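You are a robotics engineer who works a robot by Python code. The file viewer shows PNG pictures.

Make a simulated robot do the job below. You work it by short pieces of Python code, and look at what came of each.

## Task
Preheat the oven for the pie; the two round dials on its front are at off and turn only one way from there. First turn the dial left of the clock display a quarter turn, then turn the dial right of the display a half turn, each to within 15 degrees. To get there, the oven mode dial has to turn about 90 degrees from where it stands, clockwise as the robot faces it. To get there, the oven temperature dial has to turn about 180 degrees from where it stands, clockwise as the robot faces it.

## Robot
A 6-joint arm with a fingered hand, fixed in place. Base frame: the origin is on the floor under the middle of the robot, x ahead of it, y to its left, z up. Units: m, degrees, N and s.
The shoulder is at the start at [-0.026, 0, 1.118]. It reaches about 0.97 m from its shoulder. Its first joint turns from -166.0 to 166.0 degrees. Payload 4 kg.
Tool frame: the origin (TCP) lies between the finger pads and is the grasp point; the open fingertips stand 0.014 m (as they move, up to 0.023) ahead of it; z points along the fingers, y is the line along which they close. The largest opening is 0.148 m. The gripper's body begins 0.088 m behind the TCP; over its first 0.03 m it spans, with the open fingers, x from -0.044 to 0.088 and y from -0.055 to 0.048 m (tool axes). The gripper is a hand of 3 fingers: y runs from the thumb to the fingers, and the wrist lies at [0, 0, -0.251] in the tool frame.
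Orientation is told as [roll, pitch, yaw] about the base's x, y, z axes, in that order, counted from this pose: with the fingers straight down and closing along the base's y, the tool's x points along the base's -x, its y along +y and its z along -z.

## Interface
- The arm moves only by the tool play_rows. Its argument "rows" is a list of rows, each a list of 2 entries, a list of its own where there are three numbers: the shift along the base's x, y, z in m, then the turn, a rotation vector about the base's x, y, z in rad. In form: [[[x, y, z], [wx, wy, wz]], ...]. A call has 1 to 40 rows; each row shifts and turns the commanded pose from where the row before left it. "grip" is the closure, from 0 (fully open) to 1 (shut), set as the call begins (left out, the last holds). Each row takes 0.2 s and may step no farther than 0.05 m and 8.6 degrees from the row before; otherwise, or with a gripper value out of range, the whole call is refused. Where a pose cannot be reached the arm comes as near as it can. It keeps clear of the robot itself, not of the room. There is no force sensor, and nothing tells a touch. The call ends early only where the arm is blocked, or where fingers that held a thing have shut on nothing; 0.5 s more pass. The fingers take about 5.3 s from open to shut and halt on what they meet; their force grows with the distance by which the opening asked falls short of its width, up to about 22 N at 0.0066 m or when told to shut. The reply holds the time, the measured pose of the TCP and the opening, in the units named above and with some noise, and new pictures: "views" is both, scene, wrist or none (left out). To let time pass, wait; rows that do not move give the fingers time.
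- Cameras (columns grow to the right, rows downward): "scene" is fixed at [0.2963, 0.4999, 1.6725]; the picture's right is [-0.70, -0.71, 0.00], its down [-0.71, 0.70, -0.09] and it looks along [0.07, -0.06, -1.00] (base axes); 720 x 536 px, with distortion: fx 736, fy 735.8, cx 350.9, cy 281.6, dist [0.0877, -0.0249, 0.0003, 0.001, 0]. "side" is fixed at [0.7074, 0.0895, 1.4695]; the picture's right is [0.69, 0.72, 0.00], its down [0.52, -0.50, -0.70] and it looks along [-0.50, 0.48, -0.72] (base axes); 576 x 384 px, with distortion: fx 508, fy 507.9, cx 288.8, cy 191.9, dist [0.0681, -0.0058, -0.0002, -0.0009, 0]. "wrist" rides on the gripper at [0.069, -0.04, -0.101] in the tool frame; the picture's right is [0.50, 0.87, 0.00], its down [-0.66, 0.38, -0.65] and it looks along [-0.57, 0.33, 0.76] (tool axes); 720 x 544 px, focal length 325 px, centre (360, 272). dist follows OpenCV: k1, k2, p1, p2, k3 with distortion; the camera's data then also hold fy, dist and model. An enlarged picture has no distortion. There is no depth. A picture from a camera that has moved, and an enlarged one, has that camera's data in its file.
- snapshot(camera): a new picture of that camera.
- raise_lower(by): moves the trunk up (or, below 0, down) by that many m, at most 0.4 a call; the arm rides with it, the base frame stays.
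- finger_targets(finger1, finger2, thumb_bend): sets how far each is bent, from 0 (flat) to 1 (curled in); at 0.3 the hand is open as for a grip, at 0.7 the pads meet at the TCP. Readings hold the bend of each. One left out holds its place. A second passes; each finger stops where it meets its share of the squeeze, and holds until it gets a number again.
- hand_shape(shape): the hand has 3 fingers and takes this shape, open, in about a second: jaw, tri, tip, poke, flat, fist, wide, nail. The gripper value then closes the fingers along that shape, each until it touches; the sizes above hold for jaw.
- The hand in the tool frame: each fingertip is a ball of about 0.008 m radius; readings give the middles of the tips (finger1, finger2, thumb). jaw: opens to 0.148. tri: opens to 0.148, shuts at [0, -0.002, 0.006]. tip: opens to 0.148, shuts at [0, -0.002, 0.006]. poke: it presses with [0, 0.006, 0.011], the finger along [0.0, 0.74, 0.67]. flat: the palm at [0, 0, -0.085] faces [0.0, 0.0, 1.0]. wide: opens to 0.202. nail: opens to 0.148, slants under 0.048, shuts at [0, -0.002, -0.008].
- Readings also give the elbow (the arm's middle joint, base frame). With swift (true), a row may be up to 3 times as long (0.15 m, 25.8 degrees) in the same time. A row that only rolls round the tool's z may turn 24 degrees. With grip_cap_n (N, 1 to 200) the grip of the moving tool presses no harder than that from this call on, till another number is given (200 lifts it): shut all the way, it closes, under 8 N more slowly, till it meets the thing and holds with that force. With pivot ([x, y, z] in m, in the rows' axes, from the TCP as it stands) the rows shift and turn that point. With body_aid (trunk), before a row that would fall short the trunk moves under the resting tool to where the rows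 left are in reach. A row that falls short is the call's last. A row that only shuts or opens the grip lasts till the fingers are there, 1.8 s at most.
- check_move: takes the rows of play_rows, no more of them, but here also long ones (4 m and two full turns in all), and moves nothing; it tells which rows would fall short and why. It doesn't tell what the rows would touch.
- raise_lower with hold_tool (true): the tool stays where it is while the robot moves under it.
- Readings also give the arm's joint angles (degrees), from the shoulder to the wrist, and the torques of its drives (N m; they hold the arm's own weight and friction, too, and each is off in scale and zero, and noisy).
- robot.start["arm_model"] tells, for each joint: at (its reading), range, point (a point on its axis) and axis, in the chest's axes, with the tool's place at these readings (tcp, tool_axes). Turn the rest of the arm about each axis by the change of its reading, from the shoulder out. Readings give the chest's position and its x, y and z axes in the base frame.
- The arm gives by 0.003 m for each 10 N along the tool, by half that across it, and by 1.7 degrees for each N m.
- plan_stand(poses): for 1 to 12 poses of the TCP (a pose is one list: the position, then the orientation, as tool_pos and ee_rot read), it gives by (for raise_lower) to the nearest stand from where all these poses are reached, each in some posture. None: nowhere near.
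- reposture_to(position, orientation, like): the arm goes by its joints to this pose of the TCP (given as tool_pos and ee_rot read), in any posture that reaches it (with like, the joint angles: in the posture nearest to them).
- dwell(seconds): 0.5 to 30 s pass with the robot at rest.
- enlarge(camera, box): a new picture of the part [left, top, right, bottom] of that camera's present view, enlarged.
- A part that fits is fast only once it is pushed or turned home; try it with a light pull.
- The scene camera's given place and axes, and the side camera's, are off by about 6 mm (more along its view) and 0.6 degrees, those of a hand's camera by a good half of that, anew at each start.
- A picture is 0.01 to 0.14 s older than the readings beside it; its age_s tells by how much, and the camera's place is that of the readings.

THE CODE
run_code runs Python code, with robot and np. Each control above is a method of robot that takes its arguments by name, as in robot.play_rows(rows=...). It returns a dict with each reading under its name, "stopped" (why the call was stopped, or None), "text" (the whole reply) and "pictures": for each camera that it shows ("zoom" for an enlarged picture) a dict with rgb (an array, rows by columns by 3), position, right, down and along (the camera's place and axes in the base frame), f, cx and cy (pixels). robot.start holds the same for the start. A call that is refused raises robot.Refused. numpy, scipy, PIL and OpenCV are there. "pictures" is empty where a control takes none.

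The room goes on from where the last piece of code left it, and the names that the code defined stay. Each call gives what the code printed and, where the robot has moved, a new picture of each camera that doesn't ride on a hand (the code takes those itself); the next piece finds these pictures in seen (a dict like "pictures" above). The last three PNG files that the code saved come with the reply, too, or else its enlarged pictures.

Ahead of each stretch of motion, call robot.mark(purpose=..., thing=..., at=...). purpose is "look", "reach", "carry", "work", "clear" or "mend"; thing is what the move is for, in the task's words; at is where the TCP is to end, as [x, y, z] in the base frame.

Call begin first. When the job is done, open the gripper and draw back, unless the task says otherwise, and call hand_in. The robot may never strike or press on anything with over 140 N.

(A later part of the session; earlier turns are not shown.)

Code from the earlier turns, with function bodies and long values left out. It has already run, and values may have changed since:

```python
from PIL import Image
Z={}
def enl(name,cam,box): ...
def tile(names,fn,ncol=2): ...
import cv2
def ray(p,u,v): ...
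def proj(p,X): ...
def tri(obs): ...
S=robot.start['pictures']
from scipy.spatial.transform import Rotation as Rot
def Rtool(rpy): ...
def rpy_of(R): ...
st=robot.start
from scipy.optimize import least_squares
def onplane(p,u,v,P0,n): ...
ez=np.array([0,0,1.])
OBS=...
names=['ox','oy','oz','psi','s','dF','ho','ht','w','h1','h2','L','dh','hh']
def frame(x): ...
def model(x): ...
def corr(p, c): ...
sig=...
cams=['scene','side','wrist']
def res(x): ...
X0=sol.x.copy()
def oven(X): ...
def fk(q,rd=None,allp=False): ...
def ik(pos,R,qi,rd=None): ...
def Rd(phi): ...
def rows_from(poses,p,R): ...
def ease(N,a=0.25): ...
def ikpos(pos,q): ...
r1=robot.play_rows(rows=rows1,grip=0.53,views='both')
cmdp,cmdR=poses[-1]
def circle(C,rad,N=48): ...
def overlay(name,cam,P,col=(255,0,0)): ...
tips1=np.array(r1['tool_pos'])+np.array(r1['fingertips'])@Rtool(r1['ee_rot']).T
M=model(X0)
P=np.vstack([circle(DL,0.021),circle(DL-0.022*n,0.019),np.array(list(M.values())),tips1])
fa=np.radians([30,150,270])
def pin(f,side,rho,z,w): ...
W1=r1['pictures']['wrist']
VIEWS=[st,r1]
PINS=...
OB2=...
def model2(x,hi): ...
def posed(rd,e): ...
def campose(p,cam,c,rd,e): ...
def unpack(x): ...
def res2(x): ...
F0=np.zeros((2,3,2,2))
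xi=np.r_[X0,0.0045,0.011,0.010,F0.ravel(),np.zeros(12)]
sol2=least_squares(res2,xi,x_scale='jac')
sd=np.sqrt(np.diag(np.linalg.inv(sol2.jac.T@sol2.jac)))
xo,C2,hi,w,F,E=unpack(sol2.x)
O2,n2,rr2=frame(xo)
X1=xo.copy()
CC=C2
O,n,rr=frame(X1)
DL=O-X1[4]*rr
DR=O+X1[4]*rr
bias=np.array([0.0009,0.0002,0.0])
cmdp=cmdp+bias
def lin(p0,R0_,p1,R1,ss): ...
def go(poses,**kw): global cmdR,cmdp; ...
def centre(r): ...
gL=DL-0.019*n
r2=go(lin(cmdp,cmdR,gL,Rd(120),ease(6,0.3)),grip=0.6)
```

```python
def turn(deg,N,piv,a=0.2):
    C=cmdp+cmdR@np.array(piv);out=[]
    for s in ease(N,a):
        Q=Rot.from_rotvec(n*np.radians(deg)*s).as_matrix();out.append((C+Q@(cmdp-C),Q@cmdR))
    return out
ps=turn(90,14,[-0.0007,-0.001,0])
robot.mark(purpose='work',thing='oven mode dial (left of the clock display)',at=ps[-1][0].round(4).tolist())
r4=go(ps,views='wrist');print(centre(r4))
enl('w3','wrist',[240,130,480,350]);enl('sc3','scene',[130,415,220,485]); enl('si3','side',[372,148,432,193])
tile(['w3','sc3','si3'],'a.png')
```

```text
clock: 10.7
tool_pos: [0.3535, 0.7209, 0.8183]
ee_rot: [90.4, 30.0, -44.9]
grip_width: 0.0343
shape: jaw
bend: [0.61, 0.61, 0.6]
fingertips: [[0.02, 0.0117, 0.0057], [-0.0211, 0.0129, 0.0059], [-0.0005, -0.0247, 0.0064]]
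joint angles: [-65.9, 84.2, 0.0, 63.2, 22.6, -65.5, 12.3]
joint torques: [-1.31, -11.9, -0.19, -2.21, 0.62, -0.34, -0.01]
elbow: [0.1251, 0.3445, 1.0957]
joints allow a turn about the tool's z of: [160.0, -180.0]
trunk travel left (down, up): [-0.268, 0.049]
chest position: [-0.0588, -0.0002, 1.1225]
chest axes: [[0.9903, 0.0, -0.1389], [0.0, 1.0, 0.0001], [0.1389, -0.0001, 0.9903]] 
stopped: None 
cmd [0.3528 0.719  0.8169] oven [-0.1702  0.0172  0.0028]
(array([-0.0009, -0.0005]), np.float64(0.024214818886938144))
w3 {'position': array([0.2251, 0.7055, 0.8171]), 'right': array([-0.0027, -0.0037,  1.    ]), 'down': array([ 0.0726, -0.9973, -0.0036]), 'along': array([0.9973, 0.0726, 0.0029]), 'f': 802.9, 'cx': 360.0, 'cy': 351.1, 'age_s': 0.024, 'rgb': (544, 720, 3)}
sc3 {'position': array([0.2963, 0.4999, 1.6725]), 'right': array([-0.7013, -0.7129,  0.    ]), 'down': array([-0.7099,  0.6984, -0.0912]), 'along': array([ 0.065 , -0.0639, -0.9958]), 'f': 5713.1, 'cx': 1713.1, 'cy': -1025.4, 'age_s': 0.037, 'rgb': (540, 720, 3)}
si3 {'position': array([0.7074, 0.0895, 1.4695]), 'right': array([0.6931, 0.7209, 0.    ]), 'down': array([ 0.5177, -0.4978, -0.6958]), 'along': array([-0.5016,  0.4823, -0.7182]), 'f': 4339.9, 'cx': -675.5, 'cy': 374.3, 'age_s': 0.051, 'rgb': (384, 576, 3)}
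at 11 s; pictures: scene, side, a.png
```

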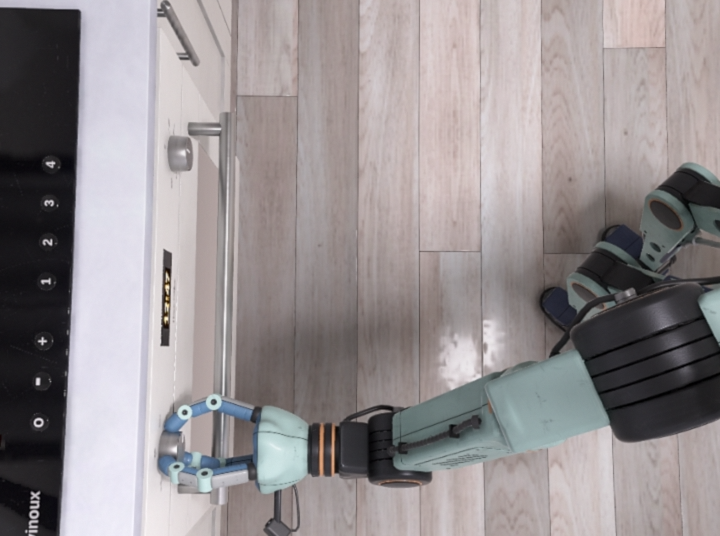

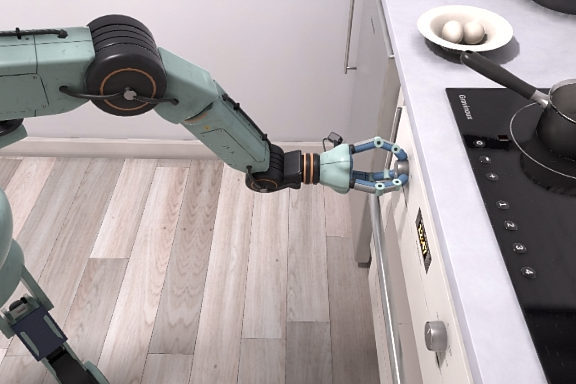

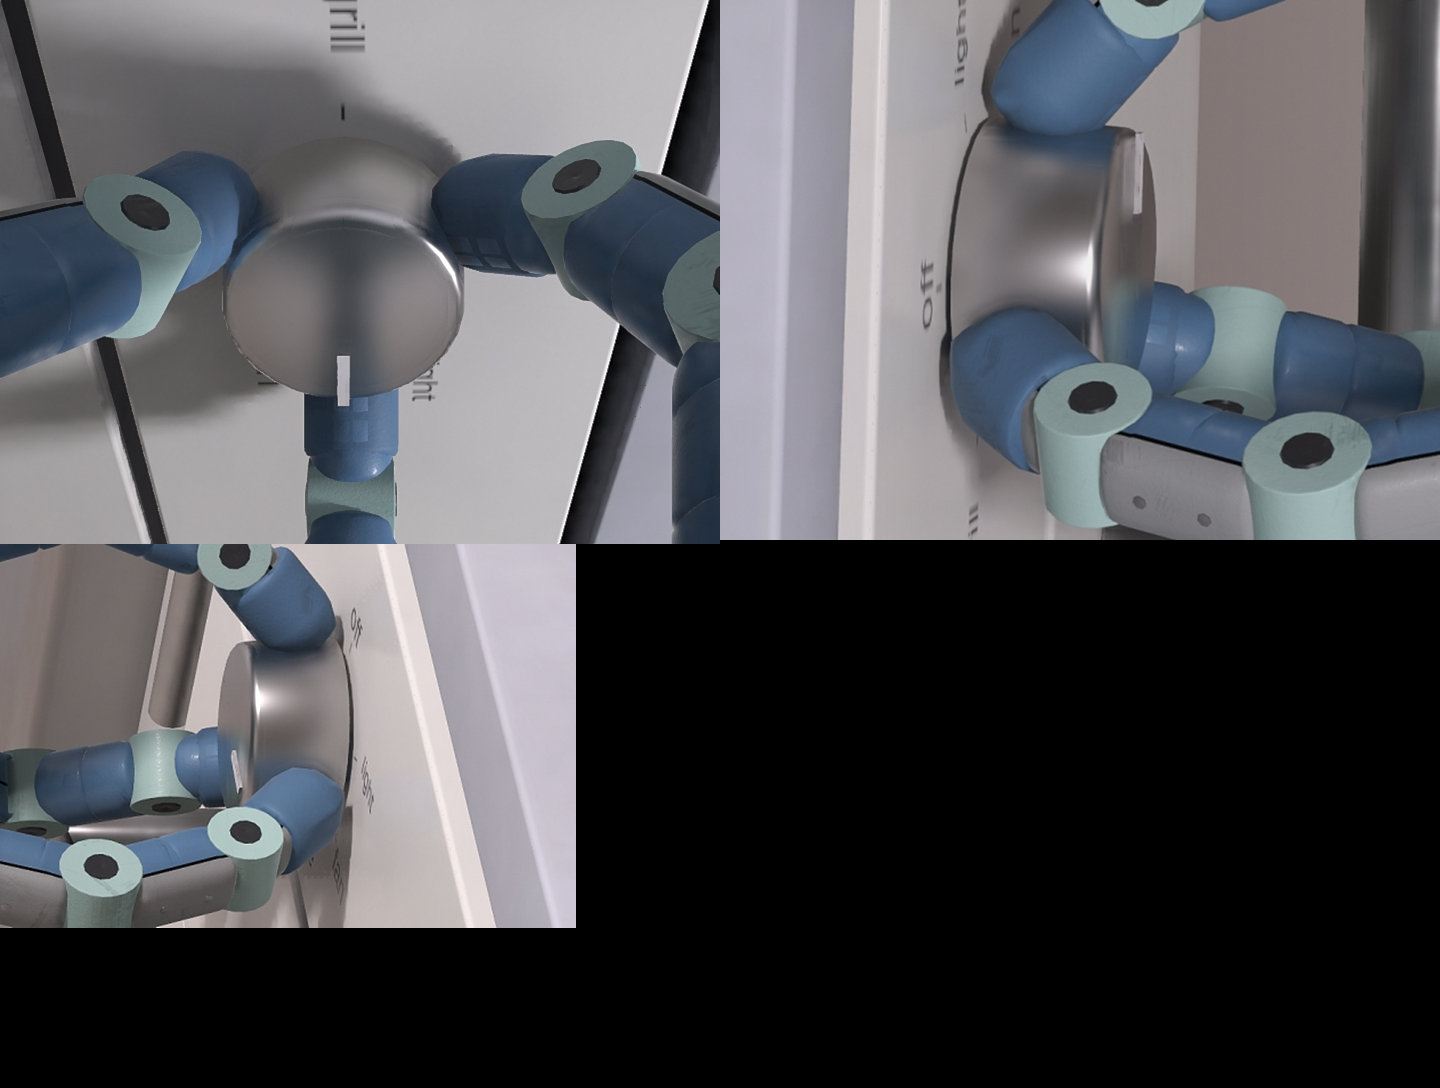

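```python
def PO(a,d,h): return O+a*rr-d*n+h*ez
a0,d0,h0=oven(cmdp)
back=PO(a0,0.055,h0)
gR=PO(X1[4]+0.001,0.020,0.0004)
# path: across at about 6.5 cm from the panel, then round and straight in
def bez(P,t):
    P=[np.array(p) for p in P]
    while len(P)>1: P=[(1-t)*a+t*b for a,b in zip(P,P[1:])]
    return P[0]
aR=X1[4]+0.001
seg=[bez([back,PO(a0+0.03,0.08,h0),PO(0,0.08,0.001),PO(aR,0.09,0.0004),PO(aR,0.08,0.0004),PO(aR,0.05,0.0004)],t) for t in np.linspace(0,1,300)]
seg+=[PO(aR,d,0.0004) for d in np.linspace(0.05,0.020,30)[1:]]
seg=np.array(seg);L=np.r_[0,np.cumsum(np.linalg.norm(np.diff(seg,axis=0),axis=1))]
steps=np.array([8,20,32,40,42,42,42,40,35,28,21,16,13,11,9,7,4],float);ss=np.cumsum(steps)/steps.sum()*L[-1]
psR=[]
for s in ss:
    p=np.array([np.interp(s,L,seg[:,k]) for k in range(3)]);f=min(1,s/(L[-1]-0.035))
    psR.append((p,Rd(210-65*f)))
rw=rows_from(psR,back,cmdR)
for (p,R),(a,b) in zip(psR,rw): print(oven(p),round(float(np.linalg.norm(a)),3),round(float(np.degrees(np.linalg.norm(b))),1))
assert max(np.linalg.norm(a) for a,b in rw)<0.05 and max(np.degrees(np.linalg.norm(b)) for a,b in rw)<8.6
c=robot.check_move(rows=rows_from([(back,cmdR)]+psR,cmdp,cmdR));print(c['text']);assert 'every row is in reach' in c['text']
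robot.mark(purpose='clear',thing='oven mode dial (left of the clock display)',at=back.round(4).tolist())
r5=go([(cmdp,cmdR)],grip=0.58)
assert r5['grip_width']>0.052 and r5['stopped'] is None
r6=go(lin(cmdp,cmdR,back,cmdR,ease(3,0.3)))
assert r6['stopped'] is None
enl('w4','wrist',[270,110,450,250])
robot.mark(purpose='reach',thing='oven temperature dial (right of the clock display)',at=gR.round(4).tolist())
r7=go(psR,views='wrist')
enl('w5','wrist',[240,130,480,350]);enl('sc5','scene',[135,100,275,205]); enl('si5','side',[350,290,480,380])
P=np.vstack([circle(DR,0.0205),circle(DR-0.022*n,0.019)])
overlay('w5','wrist',P)
tile(['w4','w5o','sc5','si5'],'a.png')
```

```text
[-0.163   0.059   0.0013] 0.008 1.4
[-0.1449  0.0652  0.0013] 0.019 3.5
[-0.115   0.0707  0.0012] 0.03 5.6
[-0.0771  0.075   0.0011] 0.038 7.0
[-0.0372  0.0779  0.001 ] 0.04 7.3
[0.0028 0.08   0.0009] 0.04 7.3
[0.0429 0.0812 0.0008] 0.04 7.3
[0.081  0.0814 0.0007] 0.038 7.0
[0.1143 0.0804 0.0006] 0.033 6.1
[0.1409 0.0777 0.0005] 0.027 4.9
[0.1601 0.0725 0.0004] 0.02 3.7
[0.1704 0.0618 0.0004] 0.015 2.8
[0.1715 0.0496 0.0004] 0.012 1.3
[0.1715 0.0391 0.0004] 0.01 0.0
[0.1715 0.0305 0.0004] 0.009 0.0
[0.1715 0.0238 0.0004] 0.007 0.0
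[0.1715 0.02   0.0004] 0.004 0.0
every row is in reach
fingertips at the last pose, as now bent (base frame): [[0.58, 0.498, 0.813], [0.604, 0.474, 0.838], [0.607, 0.471, 0.795]]
clock: 11.9
tool_pos: [0.3536, 0.7185, 0.815]
ee_rot: [90.2, 29.7, -45.0]
grip_width: 0.0617
shape: jaw
bend: [0.53, 0.53, 0.53]
fingertips: [[0.0344, 0.0207, 0.0054], [-0.0339, 0.0204, 0.0067], [-0.0001, -0.0392, 0.0051]]
joint angles: [-65.9, 84.3, 0.0, 63.4, 22.7, -65.6, 12.1]
joint torques: [-3.31, -15.44, 0.13, -4.48, -0.09, -1.27, -0.02]
elbow: [0.1251, 0.3445, 1.0957]
joints allow a turn about the tool's z of: [160.0, -180.0]
trunk travel left (down, up): [-0.268, 0.049]
chest position: [-0.0586, -0.0001, 1.1224]
chest axes: [[0.9903, 0.0, -0.1391], [0.0, 1.0, 0.0], [0.1391, 0.0, 0.9903]] 
stopped: None 
cmd [0.3528 0.719  0.8169] oven [-0.1685  0.0188 -0.0005]
clock: 12.9
tool_pos: [0.3275, 0.6929, 0.8154]
ee_rot: [90.1, 29.7, -44.9]
grip_width: 0.0616
shape: jaw
bend: [0.53, 0.53, 0.53]
fingertips: [[0.0344, 0.02, 0.0063], [-0.0339, 0.0204, 0.0067], [-0.0001, -0.0392, 0.0051]]
joint angles: [-67.1, 81.1, 0.0, 73.2, 22.9, -71.9, 14.3]
joint torques: [-2.93, -15.35, 0.23, -4.15, -0.05, -1.42, 0.08]
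elbow: [0.1227, 0.345, 1.1162]
joints allow a turn about the tool's z of: [150.0, -180.0]
trunk travel left (down, up): [-0.268, 0.049]
chest position: [-0.0586, -0.0001, 1.1224]
chest axes: [[0.9903, 0.0, -0.1391], [0.0, 1.0, 0.0], [0.1391, 0.0, 0.9903]] 
stopped: None 
cmd [0.3273 0.6936 0.8169] oven [-0.1688  0.0554 -0.0001]
w4 {'position': array([0.1995, 0.6786, 0.8151]), 'right': array([-0.0059,  0.0011,  1.    ]), 'down': array([ 0.0726, -0.9973,  0.0016]), 'along': array([0.9973, 0.0726, 0.0059]), 'f': 1261.7, 'cx': 360.0, 'cy': 629.5, 'age_s': 0.054, 'rgb': (544, 720, 3)}
clock: 16.6
tool_pos: [0.5928, 0.4772, 0.8145]
ee_rot: [90.2, -35.4, -45.1]
grip_width: 0.0613
shape: jaw
bend: [0.53, 0.53, 0.53]
fingertips: [[0.0344, 0.02, 0.0063], [-0.0339, 0.0204, 0.0067], [-0.0001, -0.0392, 0.0051]]
joint angles: [-32.0, 76.6, 0.0, 76.0, -14.1, -69.2, -34.5]
joint torques: [-0.68, -14.24, 0.41, -3.8, 0.08, -1.19, 0.01]
elbow: [0.2932, 0.1986, 1.1211]
joints allow a turn about the tool's z of: [200.0, -130.0]
trunk travel left (down, up): [-0.268, 0.049]
chest position: [-0.0586, -0.0001, 1.1224]
chest axes: [[0.9903, 0.0, -0.1391], [0.0, 1.0, 0.0], [0.1391, 0.0, 0.9903]] 
stopped: None 
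cmd [0.5931 0.4772 0.8159] oven [ 0.1713  0.0202 -0.001 ]
w5 {'position': array([0.4994, 0.4298, 0.7422]), 'right': array([-0.6446,  0.6406,  0.4174]), 'down': array([-0.2385, -0.6872,  0.6862]), 'along': array([0.7263, 0.3427, 0.5958]), 'f': 802.9, 'cx': 360.0, 'cy': 351.1, 'age_s': 0.05, 'rgb': (544, 720, 3)}
sc5 {'position': array([0.2963, 0.4999, 1.6725]), 'right': array([-0.7013, -0.7129,  0.    ]), 'down': array([-0.7099,  0.6984, -0.0912]), 'along': array([ 0.065 , -0.0639, -0.9958]), 'f': 3801.2, 'cx': 1108.4, 'cy': 932.6, 'age_s': 0.029, 'rgb': (540, 720, 3)}
si5 {'position': array([0.7074, 0.0895, 1.4695]), 'right': array([0.6931, 0.7209, 0.    ]), 'down': array([ 0.5177, -0.4978, -0.6958]), 'along': array([-0.5016,  0.4823, -0.7182]), 'f': 2183.6, 'cx': -249.0, 'cy': -417.1, 'age_s': 0.043, 'rgb': (384, 576, 3)}
at 17 s; pictures: scene, side, a.png
```

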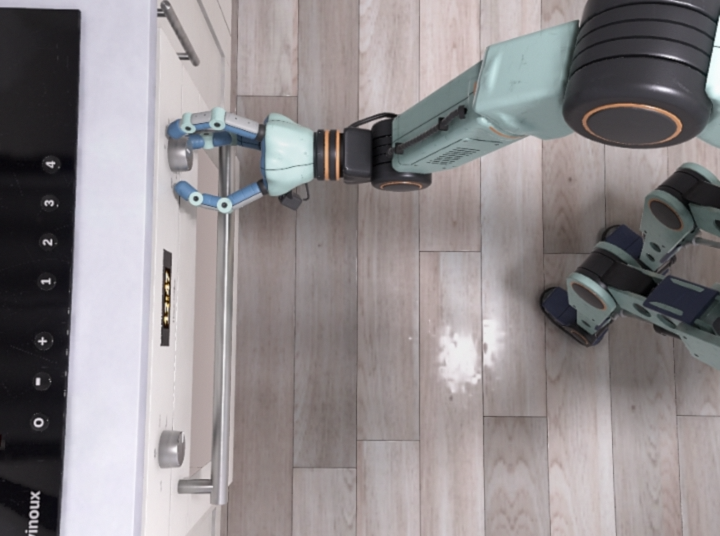

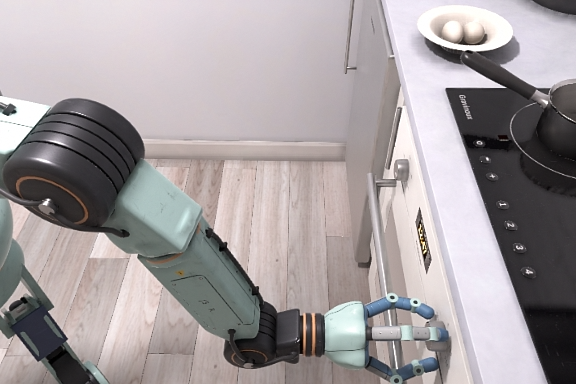

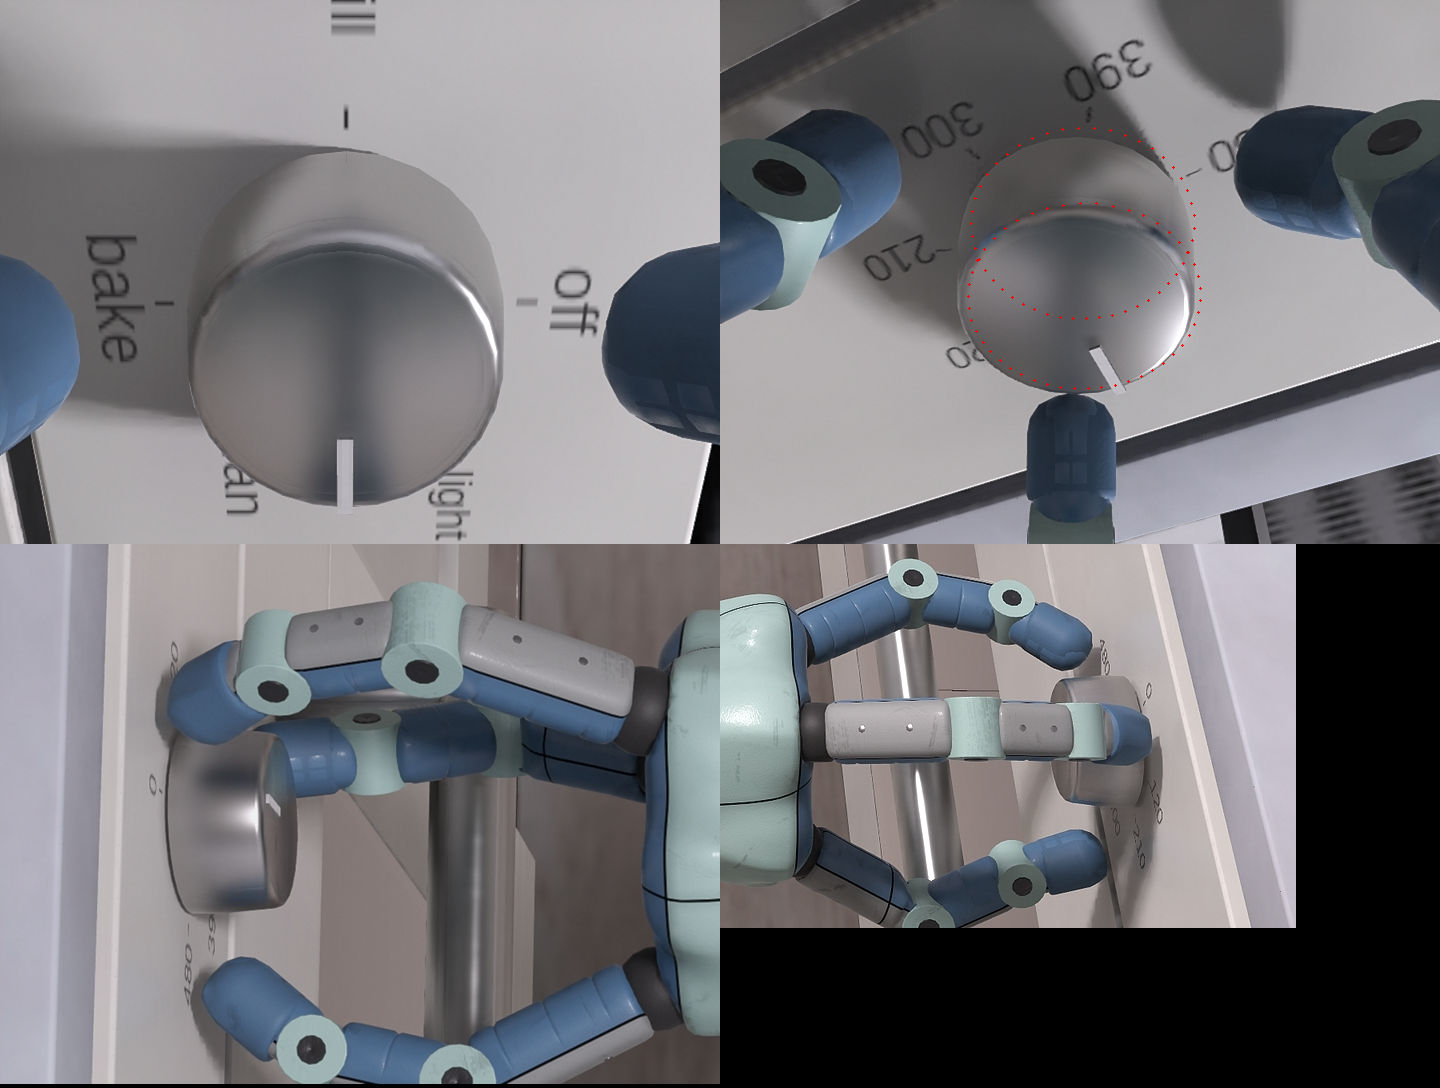

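```python
r8=go([(cmdp,cmdR)],grip=1.0);c8,rad=centre(r8);print(c8,rad)
enl('w6','wrist',[240,130,480,350])
assert 0.031<r8['grip_width']<0.040 and np.linalg.norm(c8)<0.0025
ps=turn(180,25,[0.5*c8[0],0.5*c8[1],0],a=0.12)
rw=rows_from(ps,cmdp,cmdR);print(max(np.degrees(np.linalg.norm(b)) for a,b in rw))
c=robot.check_move(rows=rw);print(c['text']);assert 'every row is in reach' in c['text']
robot.mark(purpose='work',thing='oven temperature dial (right of the clock display)',at=ps[-1][0].round(4).tolist())
r9=go(ps,views='wrist');print(centre(r9))
enl('w7','wrist',[240,130,480,350]);enl('sc7','scene',[135,100,275,205]); enl('si7','side',[350,290,480,380])
tile(['w6','w7','sc7','si7'],'a.png')
```

```text
clock: 18.3
tool_pos: [0.593, 0.4771, 0.8146]
ee_rot: [90.1, -35.2, -45.2]
grip_width: 0.0333
shape: jaw
bend: [0.61, 0.6, 0.61]
fingertips: [[0.0227, 0.0126, 0.006], [-0.0238, 0.0127, 0.0064], [0.0003, -0.0231, 0.0056]]
joint angles: [-32.0, 76.6, 0.0, 75.9, -14.1, -69.2, -34.5]
joint torques: [-1.47, -14.27, -0.02, -3.47, -0.1, -1.21, -0.04]
elbow: [0.2932, 0.1986, 1.1211]
joints allow a turn about the tool's z of: [200.0, -130.0]
trunk travel left (down, up): [-0.268, 0.049]
chest position: [-0.0586, -0.0002, 1.1225]
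chest axes: [[0.9903, 0.0, -0.1391], [0.0, 1.0, 0.0001], [0.1391, -0.0001, 0.9903]] 
stopped: None 
cmd [0.5931 0.4772 0.8159] oven [ 0.1715  0.0202 -0.0009]
[-0.0006  0.0023] 0.025439673073517386
w6 {'position': array([0.4996, 0.4298, 0.7423]), 'right': array([-0.6443,  0.6406,  0.4179]), 'down': array([-0.2388, -0.6876,  0.6858]), 'along': array([0.7266, 0.342 , 0.5959]), 'f': 802.9, 'cx': 360.0, 'cy': 351.1, 'age_s': 0.031, 'rgb': (544, 720, 3)}
8.181818181818208
every row is in reach
fingertips at the last pose, as now bent (base frame): [[0.615, 0.464, 0.82], [0.589, 0.49, 0.794], [0.587, 0.49, 0.837]]
clock: 23.6
tool_pos: [0.5911, 0.4789, 0.8171]
ee_rot: [-89.8, 34.9, 135.1]
grip_width: 0.0343
shape: jaw
bend: [0.61, 0.61, 0.61]
fingertips: [[0.0221, 0.0124, 0.0059], [-0.0222, 0.0116, 0.006], [0.0003, -0.0231, 0.0056]]
joint angles: [-32.2, 76.0, 0.0, 76.6, -14.1, -68.9, 145.8]
joint torques: [1.26, -14.52, 0.28, -3.68, 0.94, -1.0, 0.01]
elbow: [0.2935, 0.197, 1.1274]
joints allow a turn about the tool's z of: [20.0, -310.0]
trunk travel left (down, up): [-0.268, 0.049]
chest position: [-0.0587, 0.0002, 1.1225]
chest axes: [[0.9903, 0.0, -0.139], [0.0, 1.0, -0.0003], [0.139, 0.0003, 0.9903]] 
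stopped: None 
cmd [0.5925 0.4778 0.8182] oven [0.1689 0.0202 0.0016]
(array([0.0001, 0.0014]), np.float64(0.024541877179454132))
w7 {'position': array([0.5448, 0.3856, 0.8887]), 'right': array([ 0.6395, -0.6416, -0.4234]), 'down': array([-0.6897, -0.2355, -0.6848]), 'along': array([ 0.3396,  0.73  , -0.5931]), 'f': 802.9, 'cx': 360.0, 'cy': 351.1, 'age_s': 0.04, 'rgb': (544, 720, 3)}
sc7 {'position': array([0.2963, 0.4999, 1.6725]), 'right': array([-0.7013, -0.7129,  0.    ]), 'down': array([-0.7099,  0.6984, -0.0912]), 'along': array([ 0.065 , -0.0639, -0.9958]), 'f': 3801.2, 'cx': 1108.4, 'cy': 932.6, 'age_s': 0.054, 'rgb': (540, 720, 3)}
si7 {'position': array([0.7074, 0.0895, 1.4695]), 'right': array([0.6931, 0.7209, 0.    ]), 'down': array([ 0.5177, -0.4978, -0.6958]), 'along': array([-0.5016,  0.4823, -0.7182]), 'f': 2183.6, 'cx': -249.0, 'cy': -417.1, 'age_s': 0.034, 'rgb': (384, 576, 3)}
at 24 s; pictures: scene, side, a.png
```

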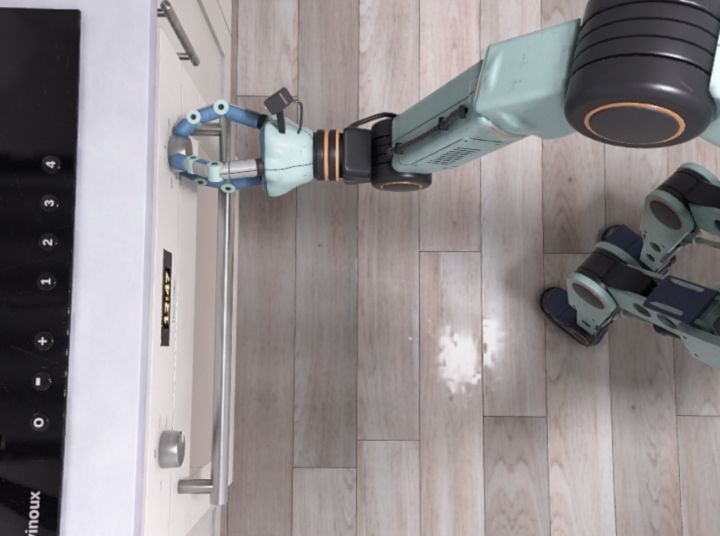

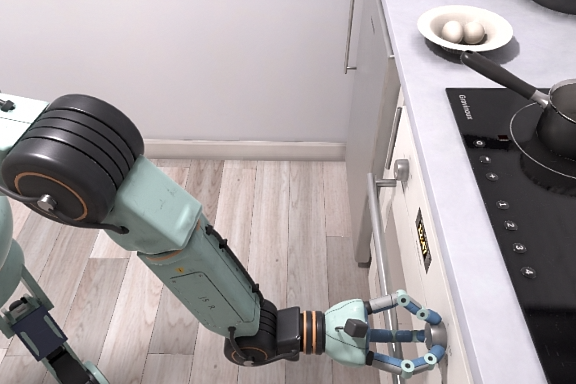

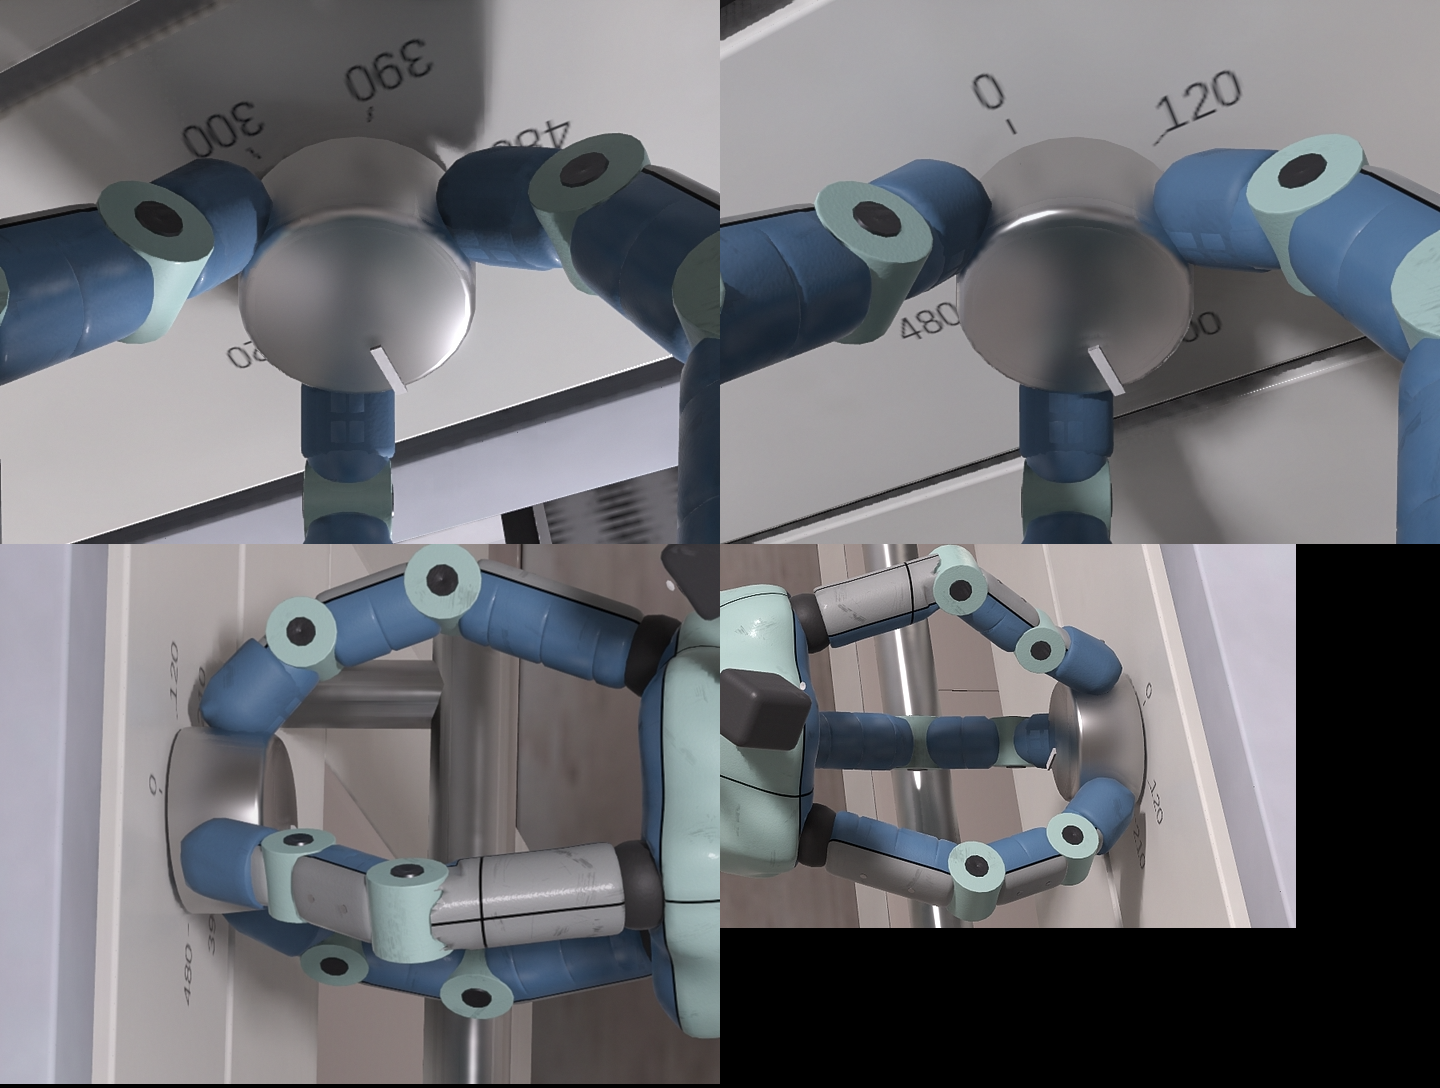

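```python
end=cmdp-0.13*n+0.015*ez
ps=lin(cmdp,cmdR,end,cmdR,ease(10,0.25))
c=robot.check_move(rows=rows_from(ps,cmdp,cmdR));assert 'every row is in reach' in c['text']
robot.mark(purpose='clear',thing='oven temperature dial (right of the clock display)',at=end.round(4).tolist())
r10=go([(cmdp,cmdR)],grip=0.6)
assert r10['grip_width']>0.052 and r10['stopped'] is None
r11=go(ps,grip=0.0,views='wrist')
u,v=proj(corr(r11['pictures']['wrist'],CC['wrist']),DR-0.01*n)[0]
enl('w8','wrist',[int(u-60),int(v-45),int(u+60),int(v+45)])
enl('scL2','scene',[130,415,220,485]); enl('scR2','scene',[135,120,225,190]);enl('siL2','side',[372,148,432,193])
for nm,cam,D,ang in [('w8','wrist',DR,180),('scL2','scene',DL,90),('scR2','scene',DR,180),('siL2','side',DL,90)]:
    P=[D-X1[5]*n+r_*(np.cos(np.radians(ang+da))*ez+np.sin(np.radians(ang+da))*rr) for r_ in np.linspace(0.0075,0.019,5) for da in (-15,0,15)]
    overlay(nm,cam,np.array(P))
tile(['w8o','scR2o','scL2o','siL2o'],'a.png')
Image.fromarray(r11['pictures']['wrist']['rgb']).save('w.png')
```

```text
clock: 24.7
tool_pos: [0.5925, 0.4772, 0.8171]
ee_rot: [-89.9, 35.2, 135.0]
grip_width: 0.0592
shape: jaw
bend: [0.54, 0.54, 0.54]
fingertips: [[0.0324, 0.0179, 0.0068], [-0.0327, 0.0198, 0.0056], [0.0006, -0.0382, 0.006]]
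joint angles: [-32.1, 76.1, 0.0, 76.6, -14.0, -69.0, 145.5]
joint torques: [-1.19, -15.05, 0.41, -3.24, 0.14, -1.28, -0.07]
elbow: [0.2941, 0.1973, 1.1281]
joints allow a turn about the tool's z of: [20.0, -310.0]
trunk travel left (down, up): [-0.268, 0.049]
chest position: [-0.0586, -0.0001, 1.1224]
chest axes: [[0.9903, 0.0, -0.1391], [0.0, 1.0, 0.0], [0.1391, 0.0, 0.9903]] 
stopped: None 
cmd [0.5925 0.4778 0.8182] oven [0.1711 0.0205 0.0016]
clock: 27.2
tool_pos: [0.4991, 0.3848, 0.8306]
ee_rot: [-89.9, 35.2, 135.1]
grip_width: 0.1475
shape: jaw
bend: [0.3, 0.3, 0.3]
fingertips: [[0.0713, 0.0415, 0.0063], [-0.0711, 0.0405, 0.0053], [0.0, -0.0822, 0.0056]]
joint angles: [-28.3, 68.0, 0.0, 105.6, -16.9, -89.5, 141.0]
joint torques: [-0.22, -12.73, 0.31, -1.67, -0.03, -1.51, -0.06]
elbow: [0.3009, 0.1692, 1.1776]
joints allow a turn about the tool's z of: [30.0, -310.0]
trunk travel left (down, up): [-0.268, 0.049]
chest position: [-0.0586, -0.0001, 1.1224]
chest axes: [[0.9903, 0.0, -0.1391], [0.0, 1.0, 0.0], [0.1391, 0.0, 0.9903]] 
stopped: None 
cmd [0.5006 0.3859 0.8332] oven [0.1704 0.1518 0.0151]
w8 {'position': array([0.4518, 0.2907, 0.9032]), 'right': array([ 0.6402, -0.6432, -0.42  ]), 'down': array([-0.6887, -0.2384, -0.6847]), 'along': array([ 0.3403,  0.7277, -0.5956]), 'f': 1948.2, 'cx': 324.0, 'cy': 992.0, 'age_s': 0.036, 'rgb': (544, 720, 3)}
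scL2 {'position': array([0.2963, 0.4999, 1.6725]), 'right': array([-0.7013, -0.7129,  0.    ]), 'down': array([-0.7099,  0.6984, -0.0912]), 'along': array([ 0.065 , -0.0639, -0.9958]), 'f': 5713.1, 'cx': 1713.1, 'cy': -1025.4, 'age_s': 0.049, 'rgb': (540, 720, 3)}
scR2 {'position': array([0.2963, 0.4999, 1.6725]), 'right': array([-0.7013, -0.7129,  0.    ]), 'down': array([-0.7099,  0.6984, -0.0912]), 'along': array([ 0.065 , -0.0639, -0.9958]), 'f': 5699.5, 'cx': 1674.3, 'cy': 1244.3, 'age_s': 0.049, 'rgb': (540, 720, 3)}
siL2 {'position': array([0.7074, 0.0895, 1.4695]), 'right': array([0.6931, 0.7209, 0.    ]), 'down': array([ 0.5177, -0.4978, -0.6958]), 'along': array([-0.5016,  0.4823, -0.7182]), 'f': 4339.9, 'cx': -675.5, 'cy': 374.3, 'age_s': 0.03, 'rgb': (384, 576, 3)}
at 27 s; pictures: scene, side, a.png, w.png
```

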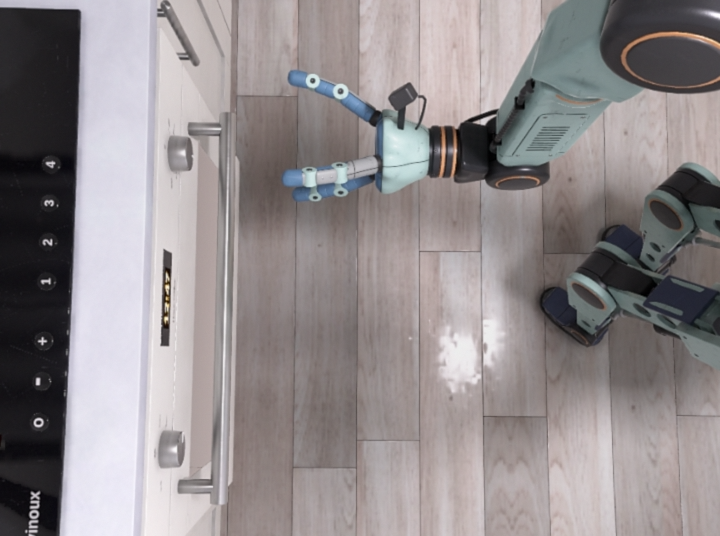

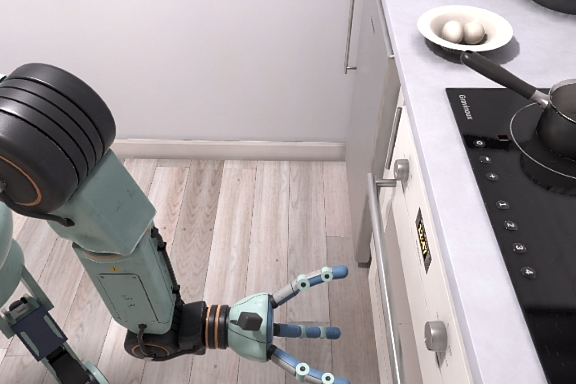

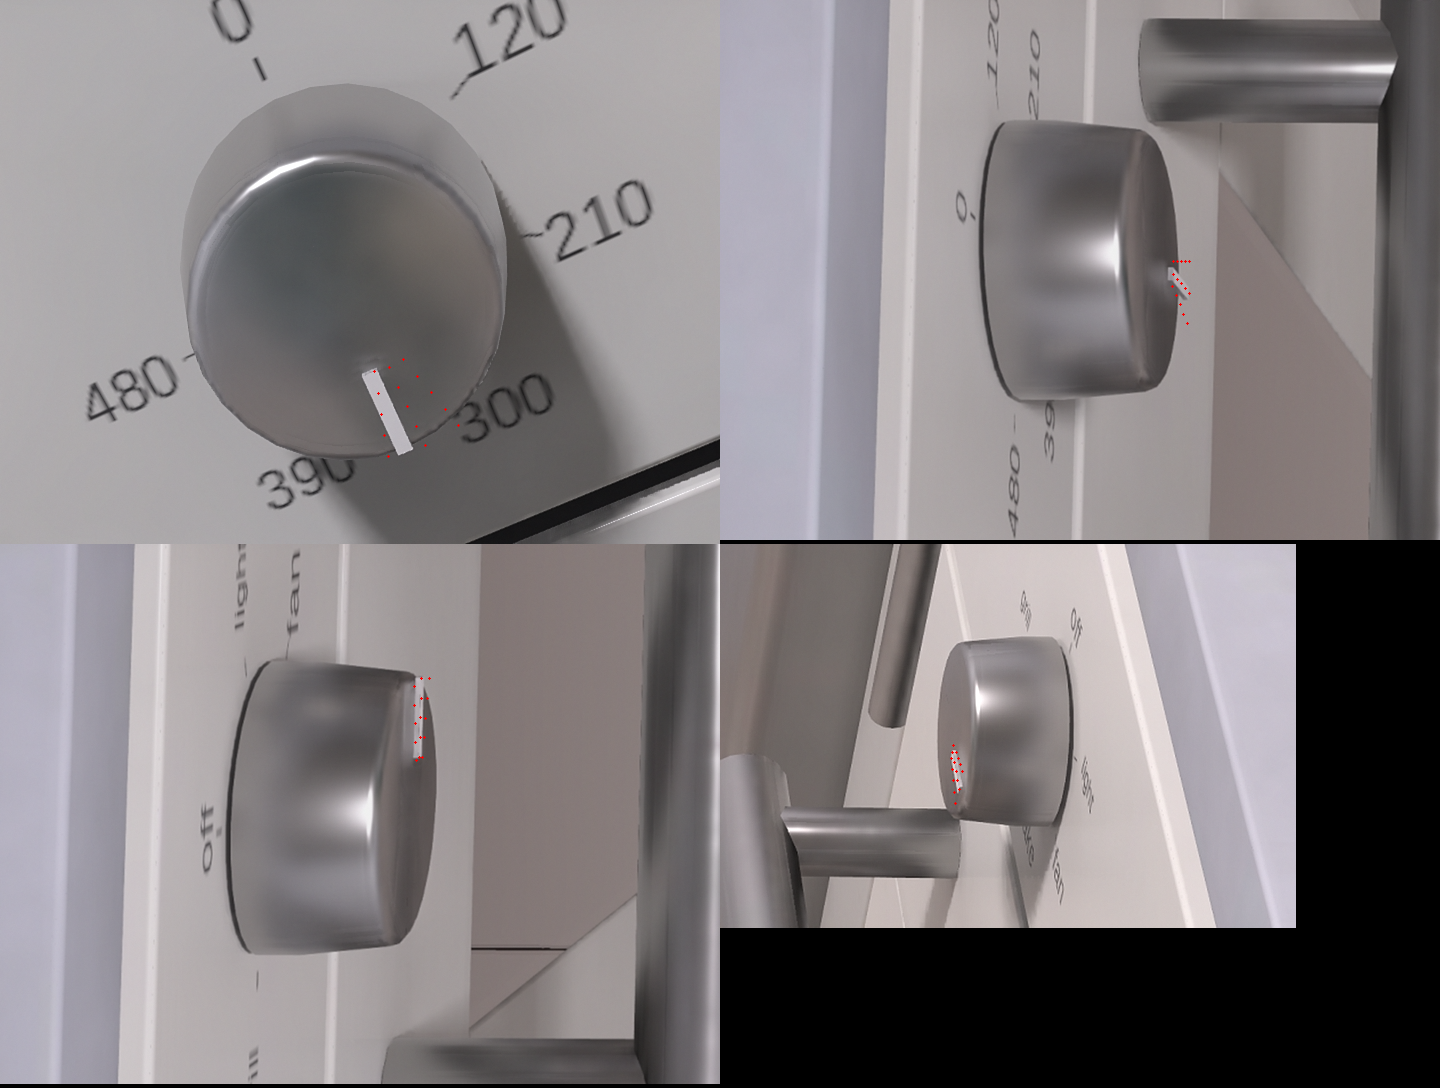

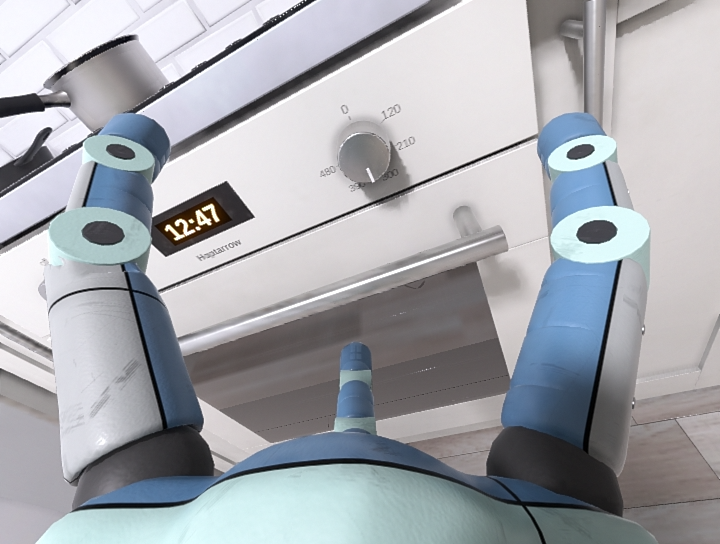

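```python
def ang(nm,cam,D,a,b):
    p=corr(Z[nm],CC[cam]);A=onplane(p,*a,D-X1[5]*n,n);B=onplane(p,*b,D-X1[5]*n,n);d=B-A
    return round(float(np.degrees(np.arctan2(d@rr,d[2]))%360),1)
print('left before',ang('w1L','wrist',DL,(358,395),(358,477)),'after',ang('w4','wrist',DL,(345,440),(345,514)))
print('right before',ang('w5','wrist',DR,(375,349),(402,393)),'after',ang('w8','wrist',DR,(370,372),(405,452)))
```

```text
left before 359.8 after 90.1
right before 359.2 after 181.2
at 27 s; pictures: none, as the robot has not moved
```

Request:
hand_in()

```text
Handed in.
```

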